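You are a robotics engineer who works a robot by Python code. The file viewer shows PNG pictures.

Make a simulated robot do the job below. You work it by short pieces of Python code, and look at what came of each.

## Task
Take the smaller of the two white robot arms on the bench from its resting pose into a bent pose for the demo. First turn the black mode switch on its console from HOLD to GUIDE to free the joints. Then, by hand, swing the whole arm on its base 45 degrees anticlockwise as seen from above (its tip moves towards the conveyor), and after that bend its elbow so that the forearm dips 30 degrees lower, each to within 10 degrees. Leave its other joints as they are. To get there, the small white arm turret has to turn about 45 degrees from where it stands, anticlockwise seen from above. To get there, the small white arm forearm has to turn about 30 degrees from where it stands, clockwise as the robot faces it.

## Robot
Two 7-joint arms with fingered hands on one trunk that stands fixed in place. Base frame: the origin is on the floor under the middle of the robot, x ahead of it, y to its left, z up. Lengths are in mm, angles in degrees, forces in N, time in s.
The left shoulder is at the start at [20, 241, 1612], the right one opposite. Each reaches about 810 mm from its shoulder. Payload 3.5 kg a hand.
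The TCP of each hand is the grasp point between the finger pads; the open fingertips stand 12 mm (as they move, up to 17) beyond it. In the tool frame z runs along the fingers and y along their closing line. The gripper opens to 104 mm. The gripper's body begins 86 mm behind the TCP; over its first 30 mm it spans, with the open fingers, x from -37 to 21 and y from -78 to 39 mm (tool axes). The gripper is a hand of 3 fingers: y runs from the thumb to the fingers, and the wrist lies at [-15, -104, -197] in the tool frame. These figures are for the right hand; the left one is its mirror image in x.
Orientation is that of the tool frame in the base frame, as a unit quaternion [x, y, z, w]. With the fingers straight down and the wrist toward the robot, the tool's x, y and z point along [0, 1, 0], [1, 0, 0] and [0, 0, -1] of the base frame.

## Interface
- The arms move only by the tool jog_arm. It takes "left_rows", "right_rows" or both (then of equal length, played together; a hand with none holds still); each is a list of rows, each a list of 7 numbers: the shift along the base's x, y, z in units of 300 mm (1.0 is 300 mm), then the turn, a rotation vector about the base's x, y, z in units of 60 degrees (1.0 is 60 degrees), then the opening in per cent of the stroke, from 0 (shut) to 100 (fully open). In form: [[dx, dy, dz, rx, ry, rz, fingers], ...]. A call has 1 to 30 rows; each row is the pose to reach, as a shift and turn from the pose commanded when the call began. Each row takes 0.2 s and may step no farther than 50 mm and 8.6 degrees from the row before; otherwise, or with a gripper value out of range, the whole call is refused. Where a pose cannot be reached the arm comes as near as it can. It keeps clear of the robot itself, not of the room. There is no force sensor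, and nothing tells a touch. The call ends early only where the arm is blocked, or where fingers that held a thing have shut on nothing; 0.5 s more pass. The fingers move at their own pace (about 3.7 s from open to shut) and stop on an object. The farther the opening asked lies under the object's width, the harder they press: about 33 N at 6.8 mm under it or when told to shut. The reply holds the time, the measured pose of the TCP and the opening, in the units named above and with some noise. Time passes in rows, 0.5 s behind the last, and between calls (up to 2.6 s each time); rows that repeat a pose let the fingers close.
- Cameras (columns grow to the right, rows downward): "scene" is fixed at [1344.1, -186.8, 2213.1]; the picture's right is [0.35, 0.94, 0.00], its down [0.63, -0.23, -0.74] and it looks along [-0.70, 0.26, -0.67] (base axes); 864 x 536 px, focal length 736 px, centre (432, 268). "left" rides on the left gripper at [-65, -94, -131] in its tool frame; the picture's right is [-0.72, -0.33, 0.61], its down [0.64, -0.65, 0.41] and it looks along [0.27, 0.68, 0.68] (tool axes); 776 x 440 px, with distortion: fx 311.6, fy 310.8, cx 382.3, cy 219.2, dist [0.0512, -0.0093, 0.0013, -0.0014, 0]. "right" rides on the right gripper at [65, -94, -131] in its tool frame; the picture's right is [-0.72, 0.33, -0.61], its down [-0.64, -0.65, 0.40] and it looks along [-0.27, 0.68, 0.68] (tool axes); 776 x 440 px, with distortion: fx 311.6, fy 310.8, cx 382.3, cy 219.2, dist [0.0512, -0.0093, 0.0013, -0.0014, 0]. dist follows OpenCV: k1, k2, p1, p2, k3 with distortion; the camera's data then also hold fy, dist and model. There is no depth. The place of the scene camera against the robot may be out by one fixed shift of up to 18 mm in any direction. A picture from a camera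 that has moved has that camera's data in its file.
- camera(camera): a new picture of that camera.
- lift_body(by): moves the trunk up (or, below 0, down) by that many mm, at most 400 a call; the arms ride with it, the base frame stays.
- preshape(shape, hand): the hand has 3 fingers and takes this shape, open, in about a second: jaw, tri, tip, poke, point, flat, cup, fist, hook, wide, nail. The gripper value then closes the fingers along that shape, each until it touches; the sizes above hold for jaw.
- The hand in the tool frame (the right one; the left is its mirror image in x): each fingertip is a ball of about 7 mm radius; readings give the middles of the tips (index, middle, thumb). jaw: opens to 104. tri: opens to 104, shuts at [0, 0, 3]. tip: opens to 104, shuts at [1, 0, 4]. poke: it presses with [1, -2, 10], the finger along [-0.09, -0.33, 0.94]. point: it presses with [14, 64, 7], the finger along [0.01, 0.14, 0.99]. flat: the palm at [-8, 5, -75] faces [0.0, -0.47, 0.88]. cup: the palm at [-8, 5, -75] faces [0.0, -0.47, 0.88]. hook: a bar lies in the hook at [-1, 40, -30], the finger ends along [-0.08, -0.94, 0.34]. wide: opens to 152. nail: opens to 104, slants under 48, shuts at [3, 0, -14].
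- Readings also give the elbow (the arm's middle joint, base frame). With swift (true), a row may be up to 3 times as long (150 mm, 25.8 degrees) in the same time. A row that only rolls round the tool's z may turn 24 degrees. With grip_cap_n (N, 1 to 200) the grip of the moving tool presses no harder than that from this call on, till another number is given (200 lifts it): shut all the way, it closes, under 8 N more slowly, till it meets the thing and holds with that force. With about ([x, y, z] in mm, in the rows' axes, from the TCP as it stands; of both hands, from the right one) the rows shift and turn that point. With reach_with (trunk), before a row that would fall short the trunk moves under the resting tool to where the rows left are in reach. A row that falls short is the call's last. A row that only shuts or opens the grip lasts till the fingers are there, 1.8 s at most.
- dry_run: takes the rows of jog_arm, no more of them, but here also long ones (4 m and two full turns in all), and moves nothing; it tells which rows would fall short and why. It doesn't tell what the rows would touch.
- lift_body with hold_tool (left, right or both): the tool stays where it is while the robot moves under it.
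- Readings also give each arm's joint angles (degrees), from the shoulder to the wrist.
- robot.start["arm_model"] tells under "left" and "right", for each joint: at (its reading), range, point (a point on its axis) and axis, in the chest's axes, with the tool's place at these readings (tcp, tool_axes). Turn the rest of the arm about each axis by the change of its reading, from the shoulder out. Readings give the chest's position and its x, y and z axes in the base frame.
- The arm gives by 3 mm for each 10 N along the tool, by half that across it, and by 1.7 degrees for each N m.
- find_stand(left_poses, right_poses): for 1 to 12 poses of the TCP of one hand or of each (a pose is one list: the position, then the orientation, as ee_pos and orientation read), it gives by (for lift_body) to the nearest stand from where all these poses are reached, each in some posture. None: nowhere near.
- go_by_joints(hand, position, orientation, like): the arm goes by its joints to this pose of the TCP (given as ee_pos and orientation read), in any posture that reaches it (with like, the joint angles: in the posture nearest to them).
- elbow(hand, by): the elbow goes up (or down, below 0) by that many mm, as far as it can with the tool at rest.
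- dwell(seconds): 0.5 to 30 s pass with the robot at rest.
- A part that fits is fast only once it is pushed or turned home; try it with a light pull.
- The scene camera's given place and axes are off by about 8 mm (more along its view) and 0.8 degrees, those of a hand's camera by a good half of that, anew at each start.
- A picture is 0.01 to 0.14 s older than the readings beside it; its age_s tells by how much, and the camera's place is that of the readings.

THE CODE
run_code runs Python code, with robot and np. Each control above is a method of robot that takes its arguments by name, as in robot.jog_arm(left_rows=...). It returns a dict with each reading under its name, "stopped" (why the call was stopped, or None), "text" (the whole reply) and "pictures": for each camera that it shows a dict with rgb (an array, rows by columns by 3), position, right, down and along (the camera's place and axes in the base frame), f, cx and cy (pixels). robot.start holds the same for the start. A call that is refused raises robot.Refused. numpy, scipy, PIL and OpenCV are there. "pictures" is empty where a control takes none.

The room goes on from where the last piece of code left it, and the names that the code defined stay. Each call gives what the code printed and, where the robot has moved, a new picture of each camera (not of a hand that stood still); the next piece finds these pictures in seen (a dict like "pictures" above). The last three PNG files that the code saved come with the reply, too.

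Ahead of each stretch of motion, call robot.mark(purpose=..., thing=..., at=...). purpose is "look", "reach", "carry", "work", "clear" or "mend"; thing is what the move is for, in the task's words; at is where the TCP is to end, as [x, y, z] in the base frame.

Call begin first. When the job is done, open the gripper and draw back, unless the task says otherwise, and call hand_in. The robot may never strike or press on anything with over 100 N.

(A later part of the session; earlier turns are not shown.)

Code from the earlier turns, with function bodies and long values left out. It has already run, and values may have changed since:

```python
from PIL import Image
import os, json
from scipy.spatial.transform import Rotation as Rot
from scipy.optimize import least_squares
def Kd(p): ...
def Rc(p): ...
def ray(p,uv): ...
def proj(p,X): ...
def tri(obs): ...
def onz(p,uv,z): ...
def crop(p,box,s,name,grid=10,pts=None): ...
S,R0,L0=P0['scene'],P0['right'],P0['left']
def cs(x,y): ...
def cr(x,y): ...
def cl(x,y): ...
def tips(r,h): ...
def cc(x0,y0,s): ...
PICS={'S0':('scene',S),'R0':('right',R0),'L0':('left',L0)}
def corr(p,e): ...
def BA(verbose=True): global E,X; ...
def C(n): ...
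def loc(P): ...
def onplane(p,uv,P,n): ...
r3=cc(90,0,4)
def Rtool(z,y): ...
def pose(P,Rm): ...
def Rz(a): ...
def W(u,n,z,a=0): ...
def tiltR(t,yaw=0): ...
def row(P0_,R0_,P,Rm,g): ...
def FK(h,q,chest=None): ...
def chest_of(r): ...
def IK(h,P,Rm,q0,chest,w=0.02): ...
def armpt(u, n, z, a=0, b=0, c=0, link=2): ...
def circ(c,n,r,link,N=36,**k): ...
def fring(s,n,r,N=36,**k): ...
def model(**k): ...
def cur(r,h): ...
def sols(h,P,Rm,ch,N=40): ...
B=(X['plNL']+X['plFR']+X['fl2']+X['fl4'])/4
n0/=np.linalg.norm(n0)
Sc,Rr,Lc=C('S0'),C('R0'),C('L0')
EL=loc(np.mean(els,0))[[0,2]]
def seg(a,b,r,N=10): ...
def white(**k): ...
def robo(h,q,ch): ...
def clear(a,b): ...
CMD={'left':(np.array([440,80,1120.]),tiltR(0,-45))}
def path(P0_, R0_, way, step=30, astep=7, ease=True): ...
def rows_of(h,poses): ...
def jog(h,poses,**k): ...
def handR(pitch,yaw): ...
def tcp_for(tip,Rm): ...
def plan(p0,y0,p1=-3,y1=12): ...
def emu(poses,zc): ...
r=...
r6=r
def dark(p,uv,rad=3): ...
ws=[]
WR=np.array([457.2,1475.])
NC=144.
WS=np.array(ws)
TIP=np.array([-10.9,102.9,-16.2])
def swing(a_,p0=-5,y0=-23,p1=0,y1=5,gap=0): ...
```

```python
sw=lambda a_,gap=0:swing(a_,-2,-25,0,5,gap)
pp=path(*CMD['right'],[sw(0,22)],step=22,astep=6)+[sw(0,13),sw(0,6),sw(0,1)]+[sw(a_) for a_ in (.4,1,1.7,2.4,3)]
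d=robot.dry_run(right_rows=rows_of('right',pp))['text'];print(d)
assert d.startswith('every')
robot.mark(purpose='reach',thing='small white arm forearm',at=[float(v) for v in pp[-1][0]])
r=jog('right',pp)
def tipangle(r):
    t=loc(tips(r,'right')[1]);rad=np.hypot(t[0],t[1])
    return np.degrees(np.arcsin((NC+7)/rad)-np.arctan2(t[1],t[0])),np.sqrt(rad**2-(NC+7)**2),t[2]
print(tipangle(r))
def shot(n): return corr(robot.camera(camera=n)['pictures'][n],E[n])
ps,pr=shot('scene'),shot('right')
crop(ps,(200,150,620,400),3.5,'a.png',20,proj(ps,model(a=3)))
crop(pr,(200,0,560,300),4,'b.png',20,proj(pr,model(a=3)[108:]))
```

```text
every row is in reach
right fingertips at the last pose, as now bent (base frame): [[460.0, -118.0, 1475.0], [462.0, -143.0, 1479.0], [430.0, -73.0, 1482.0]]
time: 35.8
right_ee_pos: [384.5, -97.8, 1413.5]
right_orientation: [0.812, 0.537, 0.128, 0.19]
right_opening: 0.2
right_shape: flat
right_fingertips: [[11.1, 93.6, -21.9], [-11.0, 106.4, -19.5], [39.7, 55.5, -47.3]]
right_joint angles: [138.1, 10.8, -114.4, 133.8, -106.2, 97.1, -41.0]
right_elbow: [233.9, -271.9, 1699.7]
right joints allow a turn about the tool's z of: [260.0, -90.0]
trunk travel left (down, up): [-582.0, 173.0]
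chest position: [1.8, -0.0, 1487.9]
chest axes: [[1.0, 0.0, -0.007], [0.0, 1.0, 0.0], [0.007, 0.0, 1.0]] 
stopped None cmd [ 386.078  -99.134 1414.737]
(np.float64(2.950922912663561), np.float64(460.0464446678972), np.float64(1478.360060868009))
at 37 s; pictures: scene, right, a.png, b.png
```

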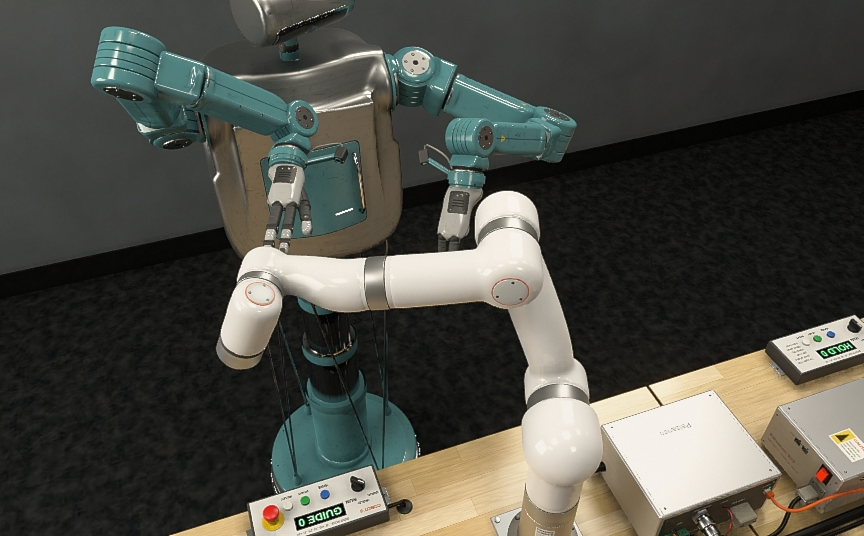

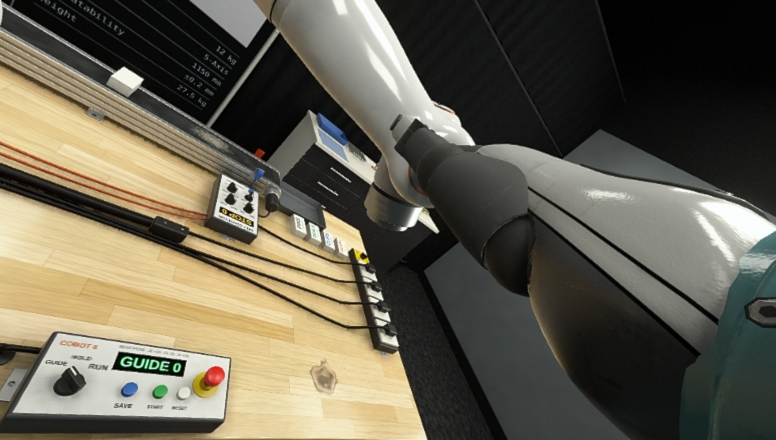

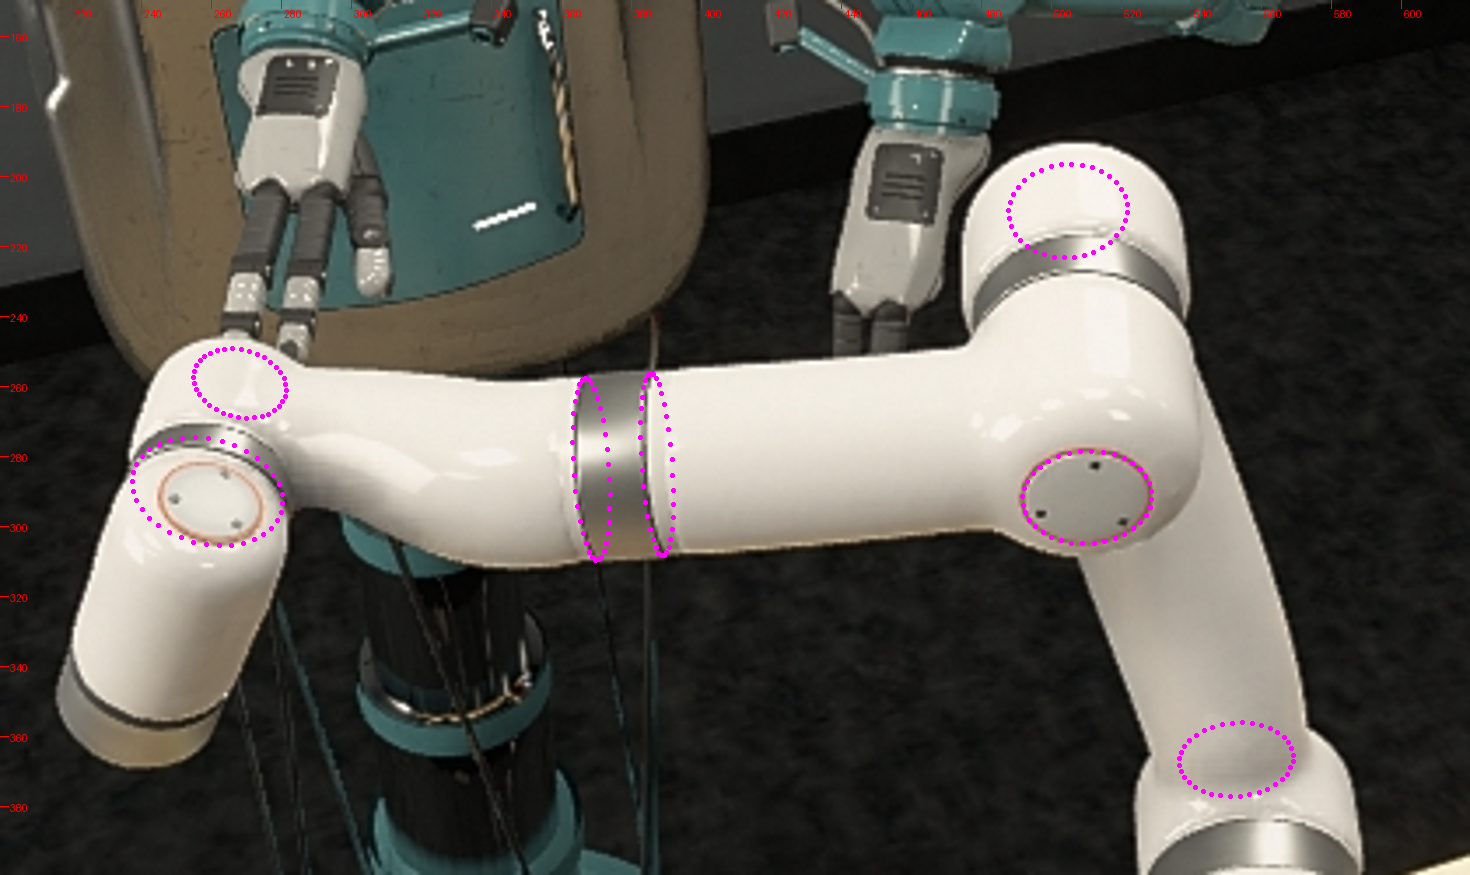

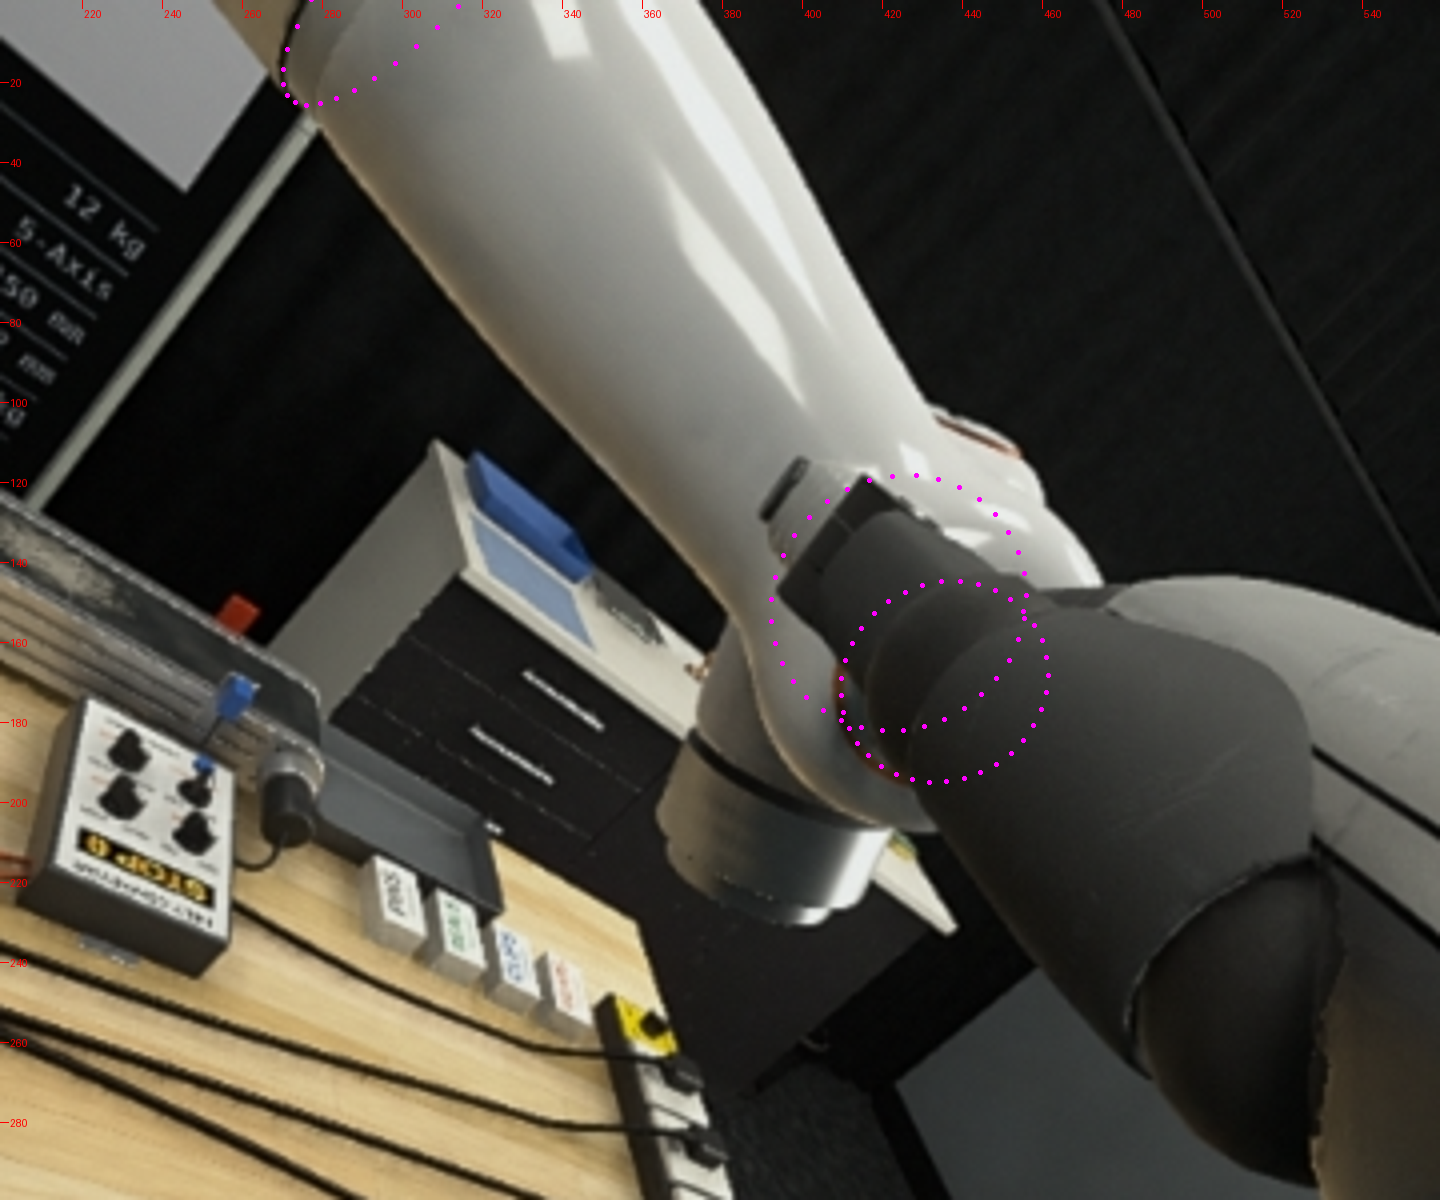

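```python
s=np.arange(1,27)/26;s=.25*s+.75*(3*s**2-2*s**3)
pp=[sw(3+42*t) for t in s]
d=robot.dry_run(right_rows=rows_of('right',pp))['text'];print(d)
assert d.startswith('every')
robot.mark(purpose='work',thing='small white arm turret',at=[float(v) for v in pp[-1][0]])
r=jog('right',pp);r7=r
print(tipangle(r))
ps,pr=shot('scene'),shot('right')
crop(ps,(150,190,620,536),3.2,'a.png',20,proj(ps,model(a=45)))
crop(pr,(200,0,560,300),4,'b.png',20,proj(pr,model(a=45)[108:]))
```

```text
every row is in reach
right fingertips at the last pose, as now bent (base frame): [[778.0, -233.0, 1478.0], [790.0, -255.0, 1480.0], [729.0, -209.0, 1480.0]]
time: 44.8
right_ee_pos: [704.3, -250.3, 1413.4]
right_orientation: [0.658, 0.713, 0.182, 0.164]
right_opening: 0.2
right_shape: flat
right_fingertips: [[11.6, 96.1, -24.2], [-10.4, 105.9, -19.1], [39.7, 55.5, -47.3]]
right_joint angles: [114.6, 34.5, -124.2, 71.8, -120.8, 26.2, -115.8]
right_elbow: [263.6, -391.7, 1582.6]
right joints allow a turn about the tool's z of: [90.0, -10.0]
trunk travel left (down, up): [-582.0, 173.0]
chest position: [1.8, -0.1, 1488.2]
chest axes: [[1.0, 0.0, -0.007], [0.0, 1.0, 0.0001], [0.007, -0.0001, 1.0]] 
stopped None cmd [ 704.376 -251.787 1412.388]
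(np.float64(45.143075541702366), np.float64(458.95996736589314), np.float64(1480.423856222531))
at 46 s; pictures: scene, right, a.png, b.png
```

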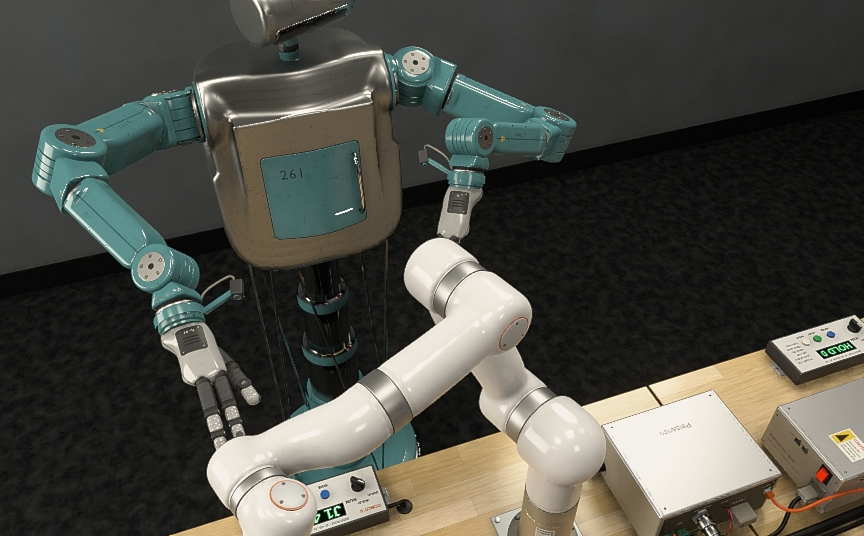

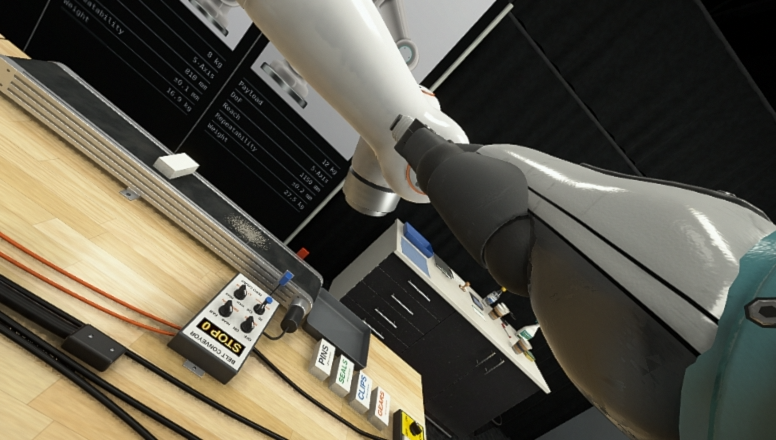

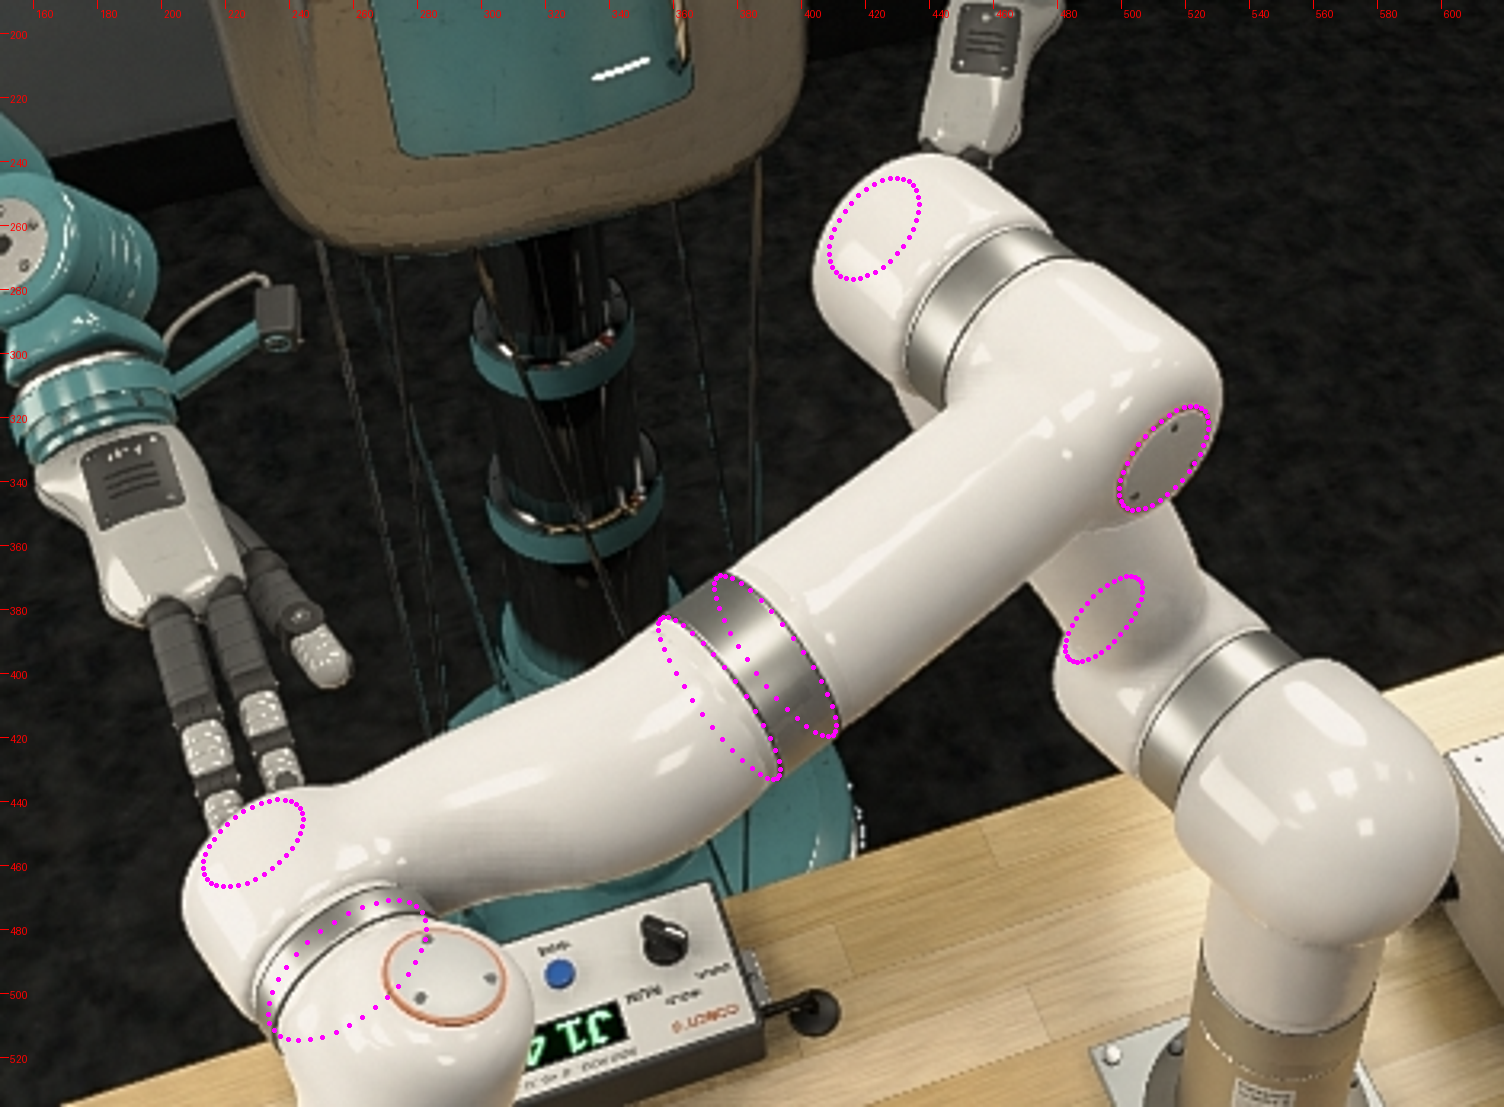

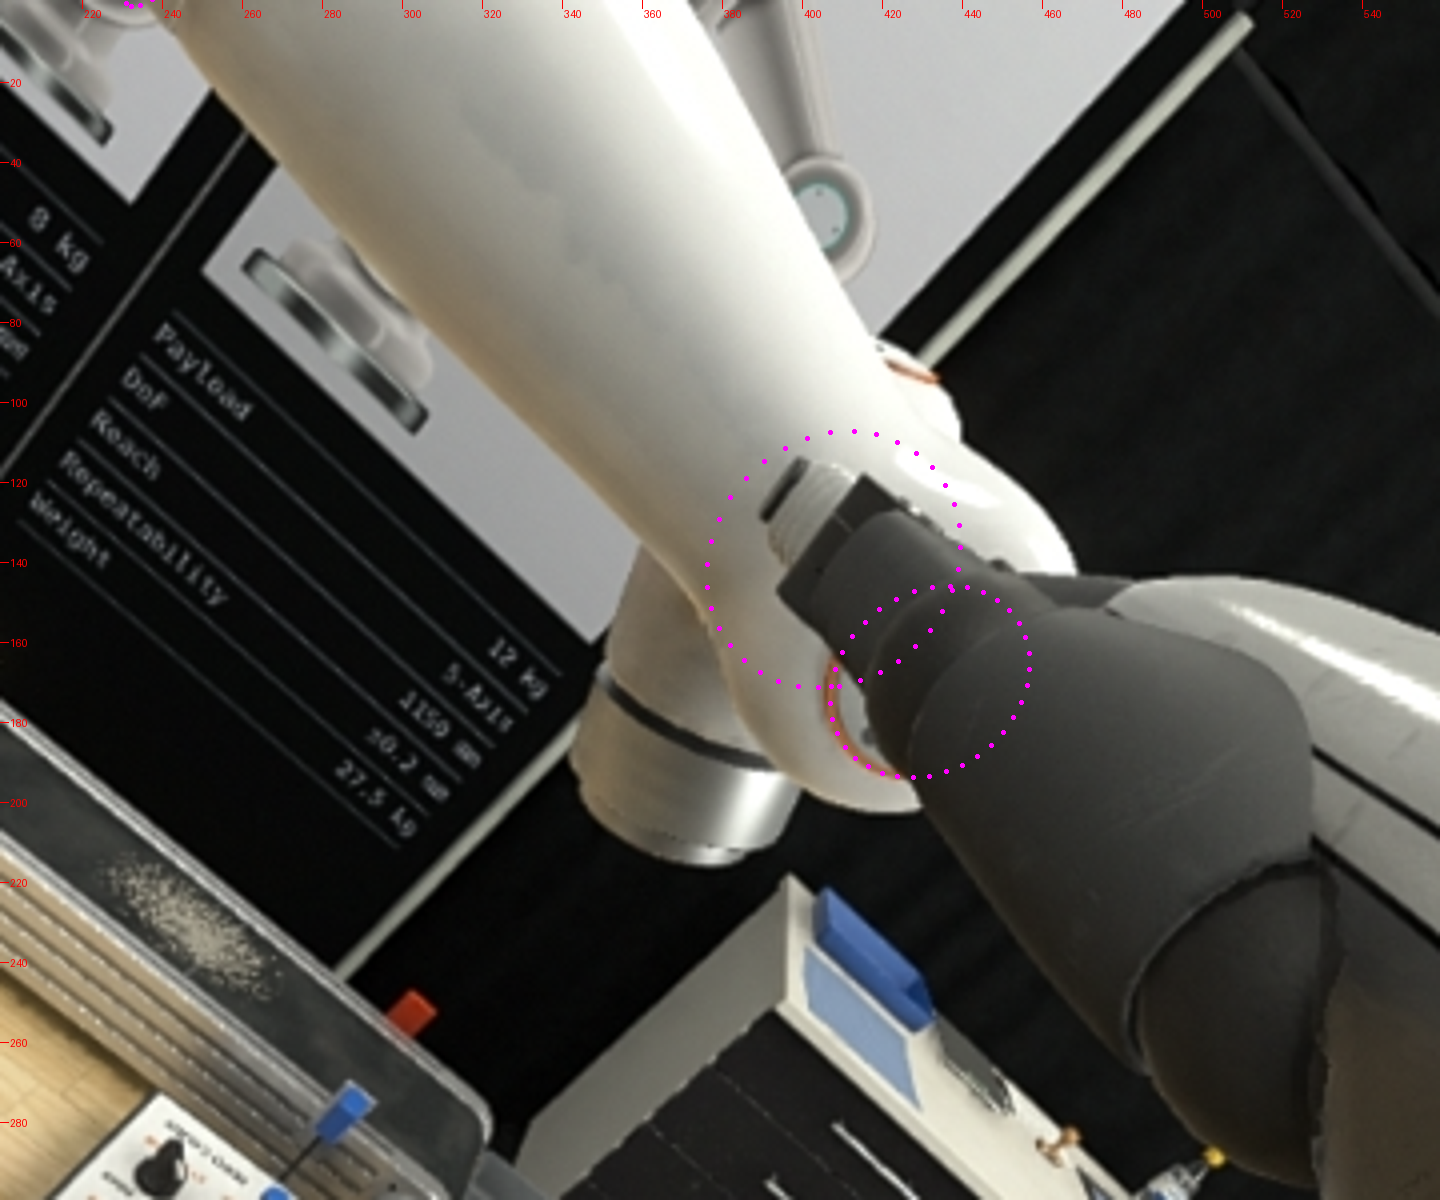

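```python
pl_=shot('left');crop(pl_,(460,70,610,240),6,'a.png',0)
A=45.;nA=Rz(A)@n0
def bend(b_,lift=0,n_=104,pit=-5,yaw=4):
    Rm=Rot.from_rotvec(-nA*np.radians(b_)).as_matrix()@handR(pit,yaw)
    return (tcp_for(armpt(WR[0]+8,n_,WR[1]+38+lift,a=A,b=b_),Rm),Rm,100)
P,Rm=CMD['right']
way=[(P+14*nA+[0,0,8],Rm,100),bend(0,2,160,-3),bend(0,16,138),bend(0,14,110),bend(0,7)]
pp=path(P,Rm,way,step=16,ease=False)
print([loc(Rz(-A)@(P+Rm@TIP-B)+B).round(0).tolist() for P,Rm,g in pp])
print(robot.dry_run(right_rows=rows_of('right',pp+[bend(b_) for b_ in (0,4,8,12,16,20,24,28,32,34)]))['text'])
P,Rm,_=bend(0)
print([loc(Rz(-A)@(P+Rm@np.array(t)-B)+B).round(0).tolist() for t in r7['right_fingertips']])
```

```text
[[460.0, 164.0, 1482.0], [462.0, 163.0, 1494.0], [464.0, 161.0, 1507.0], [465.0, 155.0, 1518.0], [465.0, 143.0, 1526.0], [465.0, 130.0, 1528.0], [465.0, 115.0, 1527.0], [465.0, 104.0, 1520.0]]
every row is in reach
right fingertips at the last pose, as now bent (base frame): [[804.0, -166.0, 1326.0], [815.0, -184.0, 1312.0], [760.0, -150.0, 1353.0]]
[[441.0, 107.0, 1518.0], [465.0, 102.0, 1517.0], [401.0, 143.0, 1523.0]]
at 49 s; pictures: scene, a.png
```

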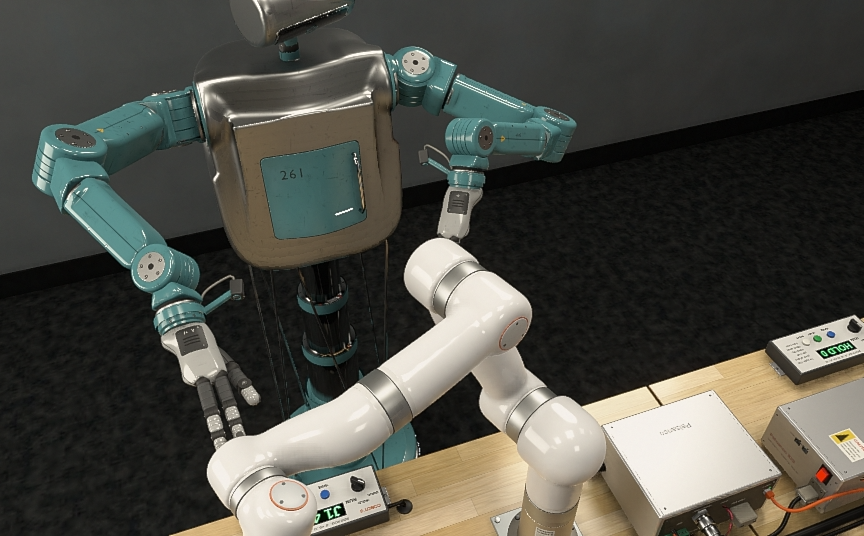

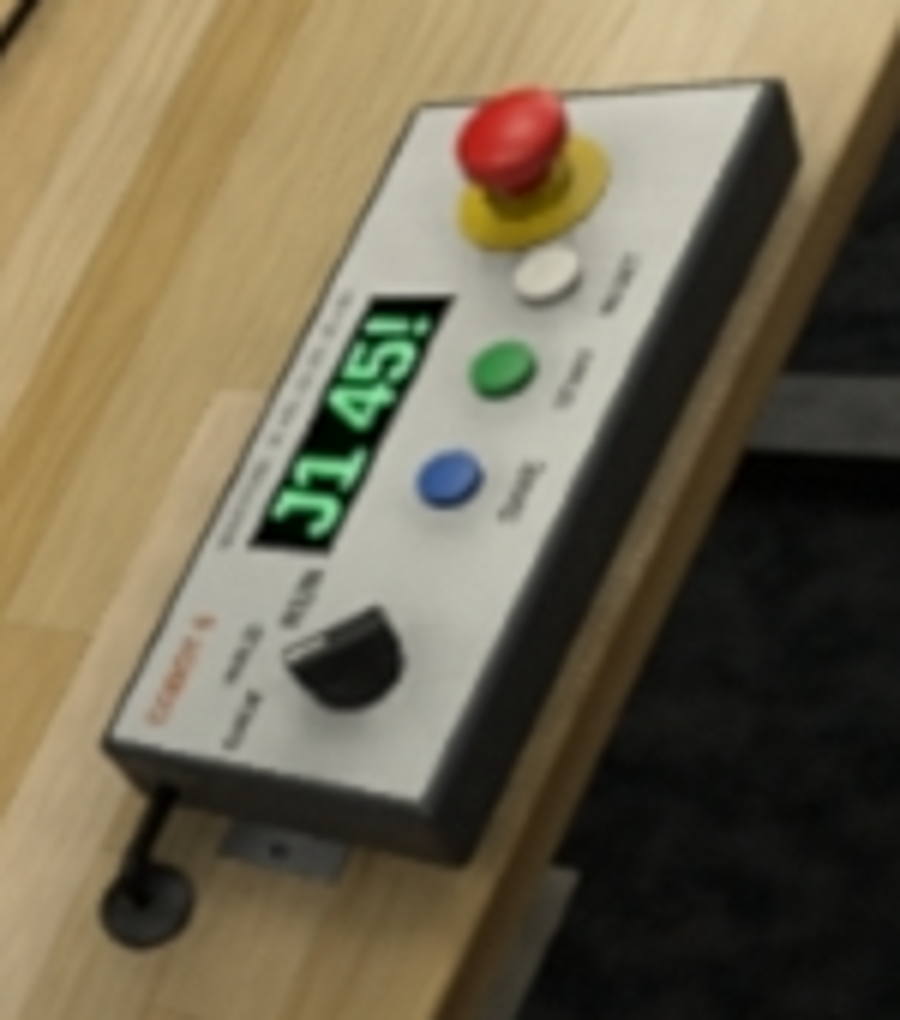

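```python
pp2=pp+[bend(0,2)]+[bend(b_) for b_ in (.5,1.5,2.7,4,5)]
robot.mark(purpose='work',thing='small white arm forearm',at=[float(v) for v in bend(31)[0]])
r=jog('right',pp2)
ps,pr,pl_=shot('scene'),shot('right'),shot('left')
print([loc(Rz(-A)@(t-B)+B).round(0).tolist() for t in tips(r,'right')])
crop(ps,(150,190,620,536),3.2,'a.png',20,proj(ps,model(a=45,b=4)))
crop(pr,(200,0,560,300),4,'b.png',20,proj(pr,model(a=45,b=4)[108:]))
crop(pl_,(460,70,610,240),4,'c.png',0)
```

```text
time: 52.8
right_ee_pos: [744.6, -234.1, 1430.6]
right_orientation: [0.677, 0.709, 0.171, 0.103]
right_opening: 96.1
right_shape: flat
right_fingertips: [[11.2, 96.1, -25.6], [-11.3, 107.2, -21.3], [39.7, 55.5, -47.3]]
right_joint angles: [107.6, 22.3, -114.7, 43.4, -84.3, 31.8, -153.2]
right_elbow: [298.1, -328.7, 1565.0]
right joints allow a turn about the tool's z of: [40.0, 0.0]
trunk travel left (down, up): [-582.0, 173.0]
chest position: [2.0, -0.4, 1488.2]
chest axes: [[1.0, 0.0, -0.0071], [0.0, 1.0, 0.0003], [0.0071, -0.0003, 1.0]] 
stopped None cmd [ 742.908 -233.021 1429.235]
[[442.0, 107.0, 1492.0], [467.0, 102.0, 1490.0], [402.0, 143.0, 1499.0]]
at 54 s; pictures: scene, right, a.png, b.png, c.png
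```

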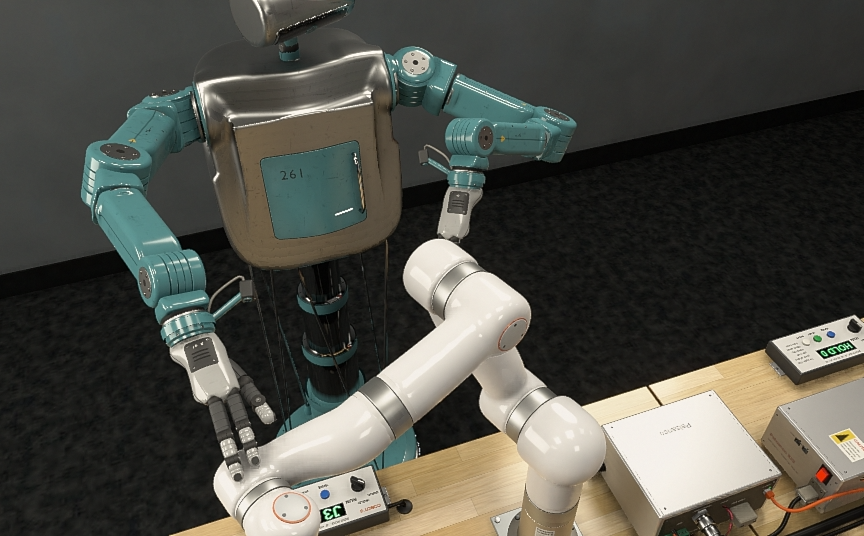

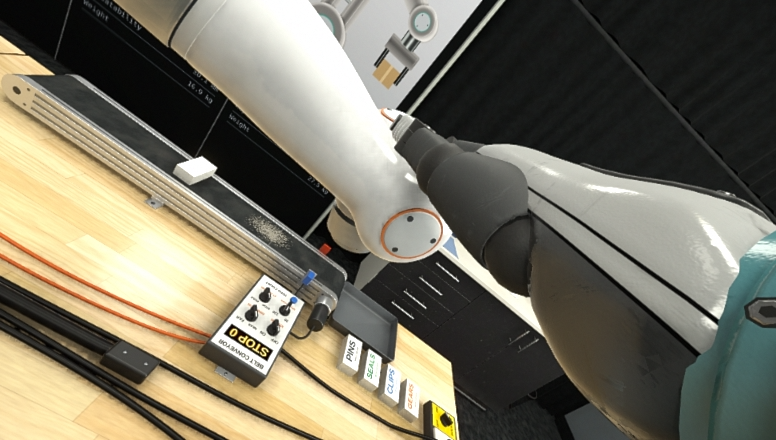

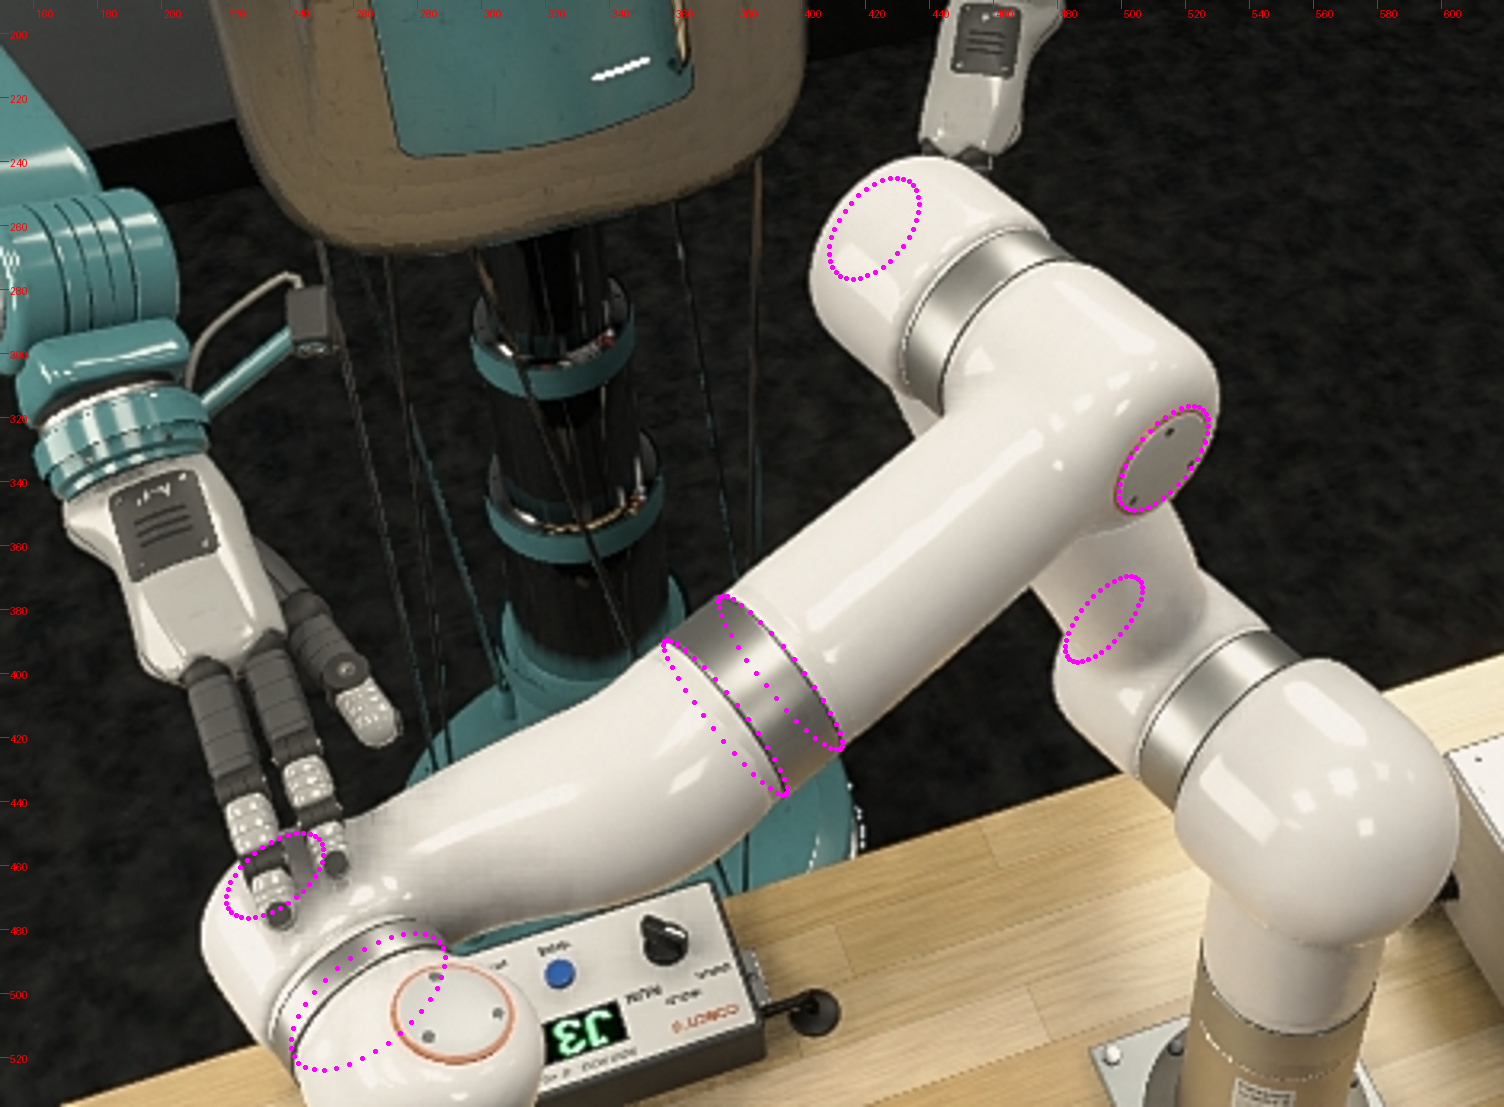

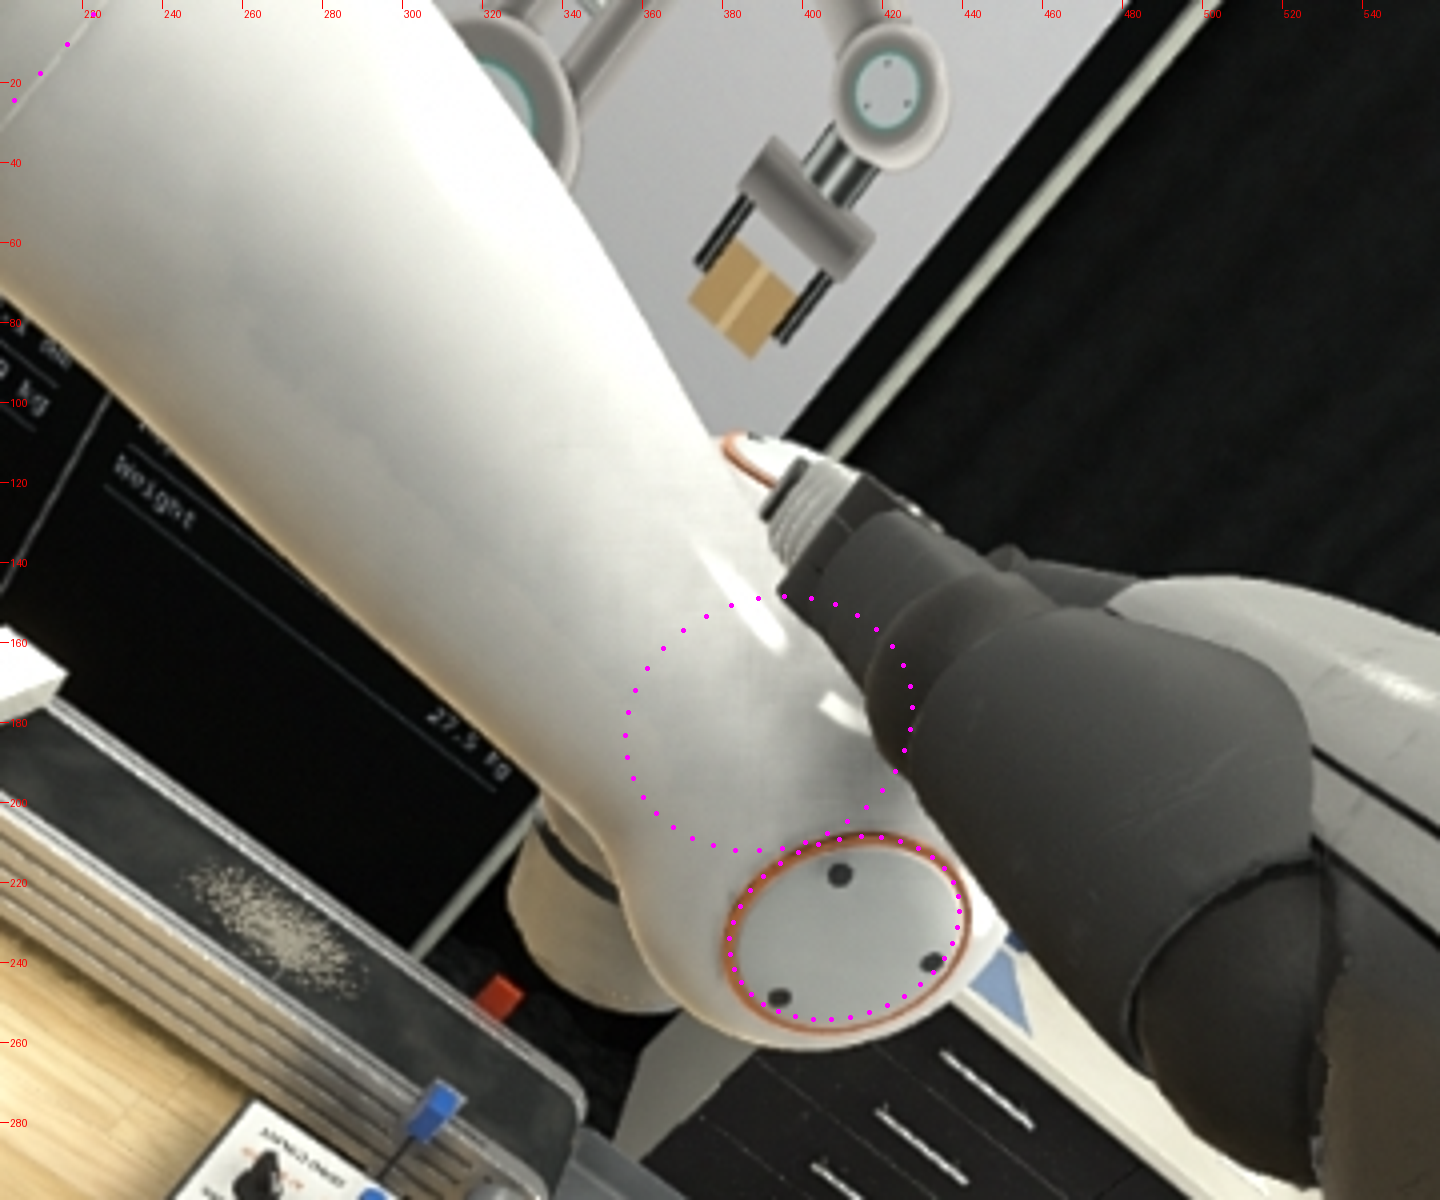

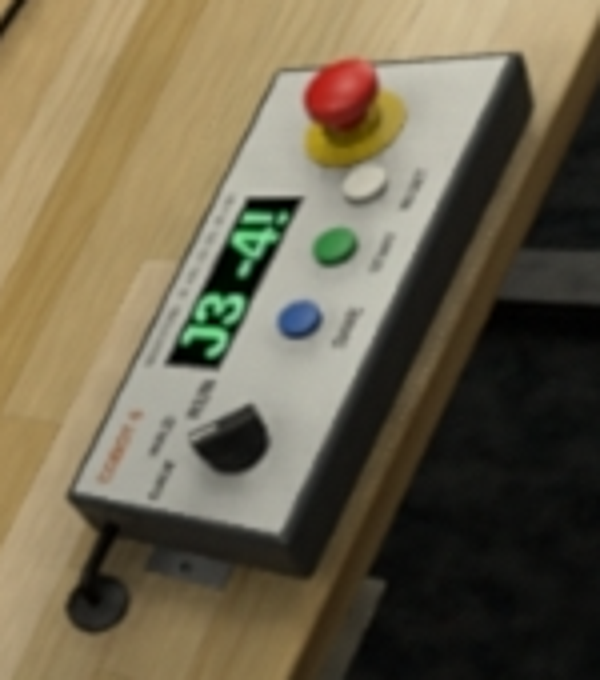

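```python
print(sorted(os.listdir('pics'))[-30:])
from scipy.ndimage import map_coordinates
def edge(rgb,c,angs,r0,r1):
    g=rgb.astype(float).mean(2);o=[]
    for a_ in angs:
        t=np.arange(r0,r1,.1);v=map_coordinates(g,[c[1]+t*np.sin(np.radians(a_)),c[0]+t*np.cos(np.radians(a_))],order=1)
        o.append(t[np.argmax(v<100)])
    return np.array(o)
angs=np.arange(150,240,10)
for i in range(2):
    print(edge(shot('scene')['rgb'],(436,272),angs,15,50))
print(edge(ps['rgb'],(436,272),angs,15,50))
print(proj(Sc,[armpt(EL[0],190,EL[1],a=45,c=c_,link=1) for c_ in (0,1)]))
```

```text
['165_scene.json', '165_scene.png', '166_right.json', '166_right.png', '167_left.json', '167_left.png', '167_right.json', '167_right.png', '167_scene.json', '167_scene.png', '168_left.json', '168_left.png', '170_left.json', '170_left.png', '170_right.json', '170_right.png', '170_scene.json', '170_scene.png', '172_scene.json', '172_scene.png', '173_right.json', '173_right.png', '174_left.json', '174_left.png', '175_left.json', '175_left.png', '175_right.json', '175_right.png', '175_scene.json', '175_scene.png']
[35.1 34.7 34.2 33.  32.3 31.6 31.1 31.1 31.2]
[35.1 34.8 34.2 33.  32.3 31.6 31.1 31.1 31.2]
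[34.9 34.8 34.2 33.  32.3 31.6 31.1 31.1 31.2]
[[436.035 271.483]
 [433.302 273.982]]
at 57 s; pictures: none, as the robot has not moved
```

```python
ref=np.array(Image.open('pics/167_scene.png').convert('RGB'))
e0=edge(ref,(436,272),angs,15,50)
dirs=np.c_[np.cos(np.radians(angs)),np.sin(np.radians(angs))]
def shmove(rgb):
    de=edge(rgb,(436,272),angs,15,50)-e0
    return np.linalg.lstsq(dirs,de,rcond=None)[0]
print(e0,shmove(ps['rgb']))
J=np.array([proj(Sc,armpt(EL[0],190,EL[1],link=1,**k))[0]-proj(Sc,armpt(EL[0],190,EL[1],a=45,link=1))[0] for k in ({'a':46},{'a':45,'c':1})]).T
print(J)
def fitpose(p,guess,rad=4):
    uv=np.array([dark(p,proj(p,armpt(*w,**guess))[0],rad) for w in WS]);return uv
uv=fitpose(pr,dict(a=45,b=4));print(uv)
def solve(p,uv,rgb,x0):
    def f(x): return np.r_[(proj(p,[armpt(*w,a=x[0],b=x[1],c=x[2]) for w in WS])-uv).ravel()/1.5,(J@[x[0]-45,x[2]]-shmove(rgb))/.2]
    s=least_squares(f,x0);return s.x,s.fun
print(solve(pr,uv,ps['rgb'],[45,4,0]))
```

```text
[33.9 33.7 33.2 32.4 31.4 31.  30.8 30.9 31.1] [-0.839  0.646]
[[-0.986 -2.733]
 [ 1.676  2.498]]
[[409.475 218.145]
 [394.373 249.056]
 [432.572 240.202]]
(array([44.895,  3.705,  0.335]), array([ 0.185,  0.418,  0.215, -0.173, -0.29 , -0.137,  0.134,  0.075]))
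at 57 s; pictures: none, as the robot has not moved
```

```python
def bend2(b_,inw,lift=0,n_=104):
    Rm=Rot.from_rotvec(-nA*np.radians(b_)).as_matrix()@handR(-5,4)
    return (tcp_for(armpt(WR[0]+8-inw,n_,WR[1]+38+lift,a=A,b=b_),Rm),Rm,100)
s=np.arange(1,17)/16;s=.35*s+.65*(3*s**2-2*s**3)
pp=[bend2(5+26*t,min(3,1.5*(i+1))) for i,t in enumerate(s)]
d=robot.dry_run(right_rows=rows_of('right',pp))['text'];print(d)
assert d.startswith('every')
robot.mark(purpose='work',thing='small white arm forearm',at=[float(v) for v in pp[-1][0]])
r=jog('right',pp);r8=r
ps,pr,pl_=shot('scene'),shot('right'),shot('left')
crop(ps,(150,190,620,536),3.2,'a.png',20,proj(ps,model(a=45,b=30)))
crop(pr,(200,0,560,300),4,'b.png',20,proj(pr,model(a=45,b=30)[108:]))
crop(pl_,(460,70,610,240),4,'c.png',0)
uv=fitpose(pr,dict(a=45,b=30),6);print(uv,solve(pr,uv,ps['rgb'],[45,30,0]))
```

```text
every row is in reach
right fingertips at the last pose, as now bent (base frame): [[806.0, -173.0, 1343.0], [817.0, -191.0, 1330.0], [762.0, -156.0, 1368.0]]
time: 62.7
right_ee_pos: [719.1, -164.1, 1298.6]
right_orientation: [0.695, 0.663, 0.261, -0.1]
right_opening: 0.0
right_shape: flat
right_fingertips: [[11.1, 95.7, -23.6], [-10.9, 103.2, -16.7], [39.7, 55.5, -47.3]]
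right_joint angles: [91.6, 24.4, -107.2, 48.1, -76.3, 21.7, -145.5]
right_elbow: [310.1, -338.9, 1487.7]
right joints allow a turn about the tool's z of: [50.0, 0.0]
trunk travel left (down, up): [-582.0, 173.0]
chest position: [2.1, -0.4, 1488.2]
chest axes: [[1.0, 0.0, -0.0072], [0.0, 1.0, 0.0003], [0.0072, -0.0003, 1.0]] 
stopped None cmd [ 717.182 -162.969 1297.451]
code28:12: RuntimeWarning: invalid value encountered in scalar divide
  u,v=(w*xx).sum()/w.sum(),(w*yy).sum()/w.sum()
Traceback (most recent call last):
  File "code36", line 15, in <module>
    uv=fitpose(pr,dict(a=45,b=30),6);print(uv,solve(pr,uv,ps['rgb'],[45,30,0]))
  File "code35", line 12, in fitpose
    uv=np.array([dark(p,proj(p,armpt(*w,**guess))[0],rad) for w in WS]);return uv
                 ~~~~^^^^^^^^^^^^^^^^^^^^^^^^^^^^^^^^^^^^
  File "code28", line 9, in dark
    x0,y0=int(round(u)),int(round(v));w=g[y0-rad:y0+rad+1,x0-rad:x0+rad+1]
              ~~~~~^^^
ValueError: cannot convert float NaN to integer
at 64 s; pictures: scene, right, a.png, b.png, c.png
```

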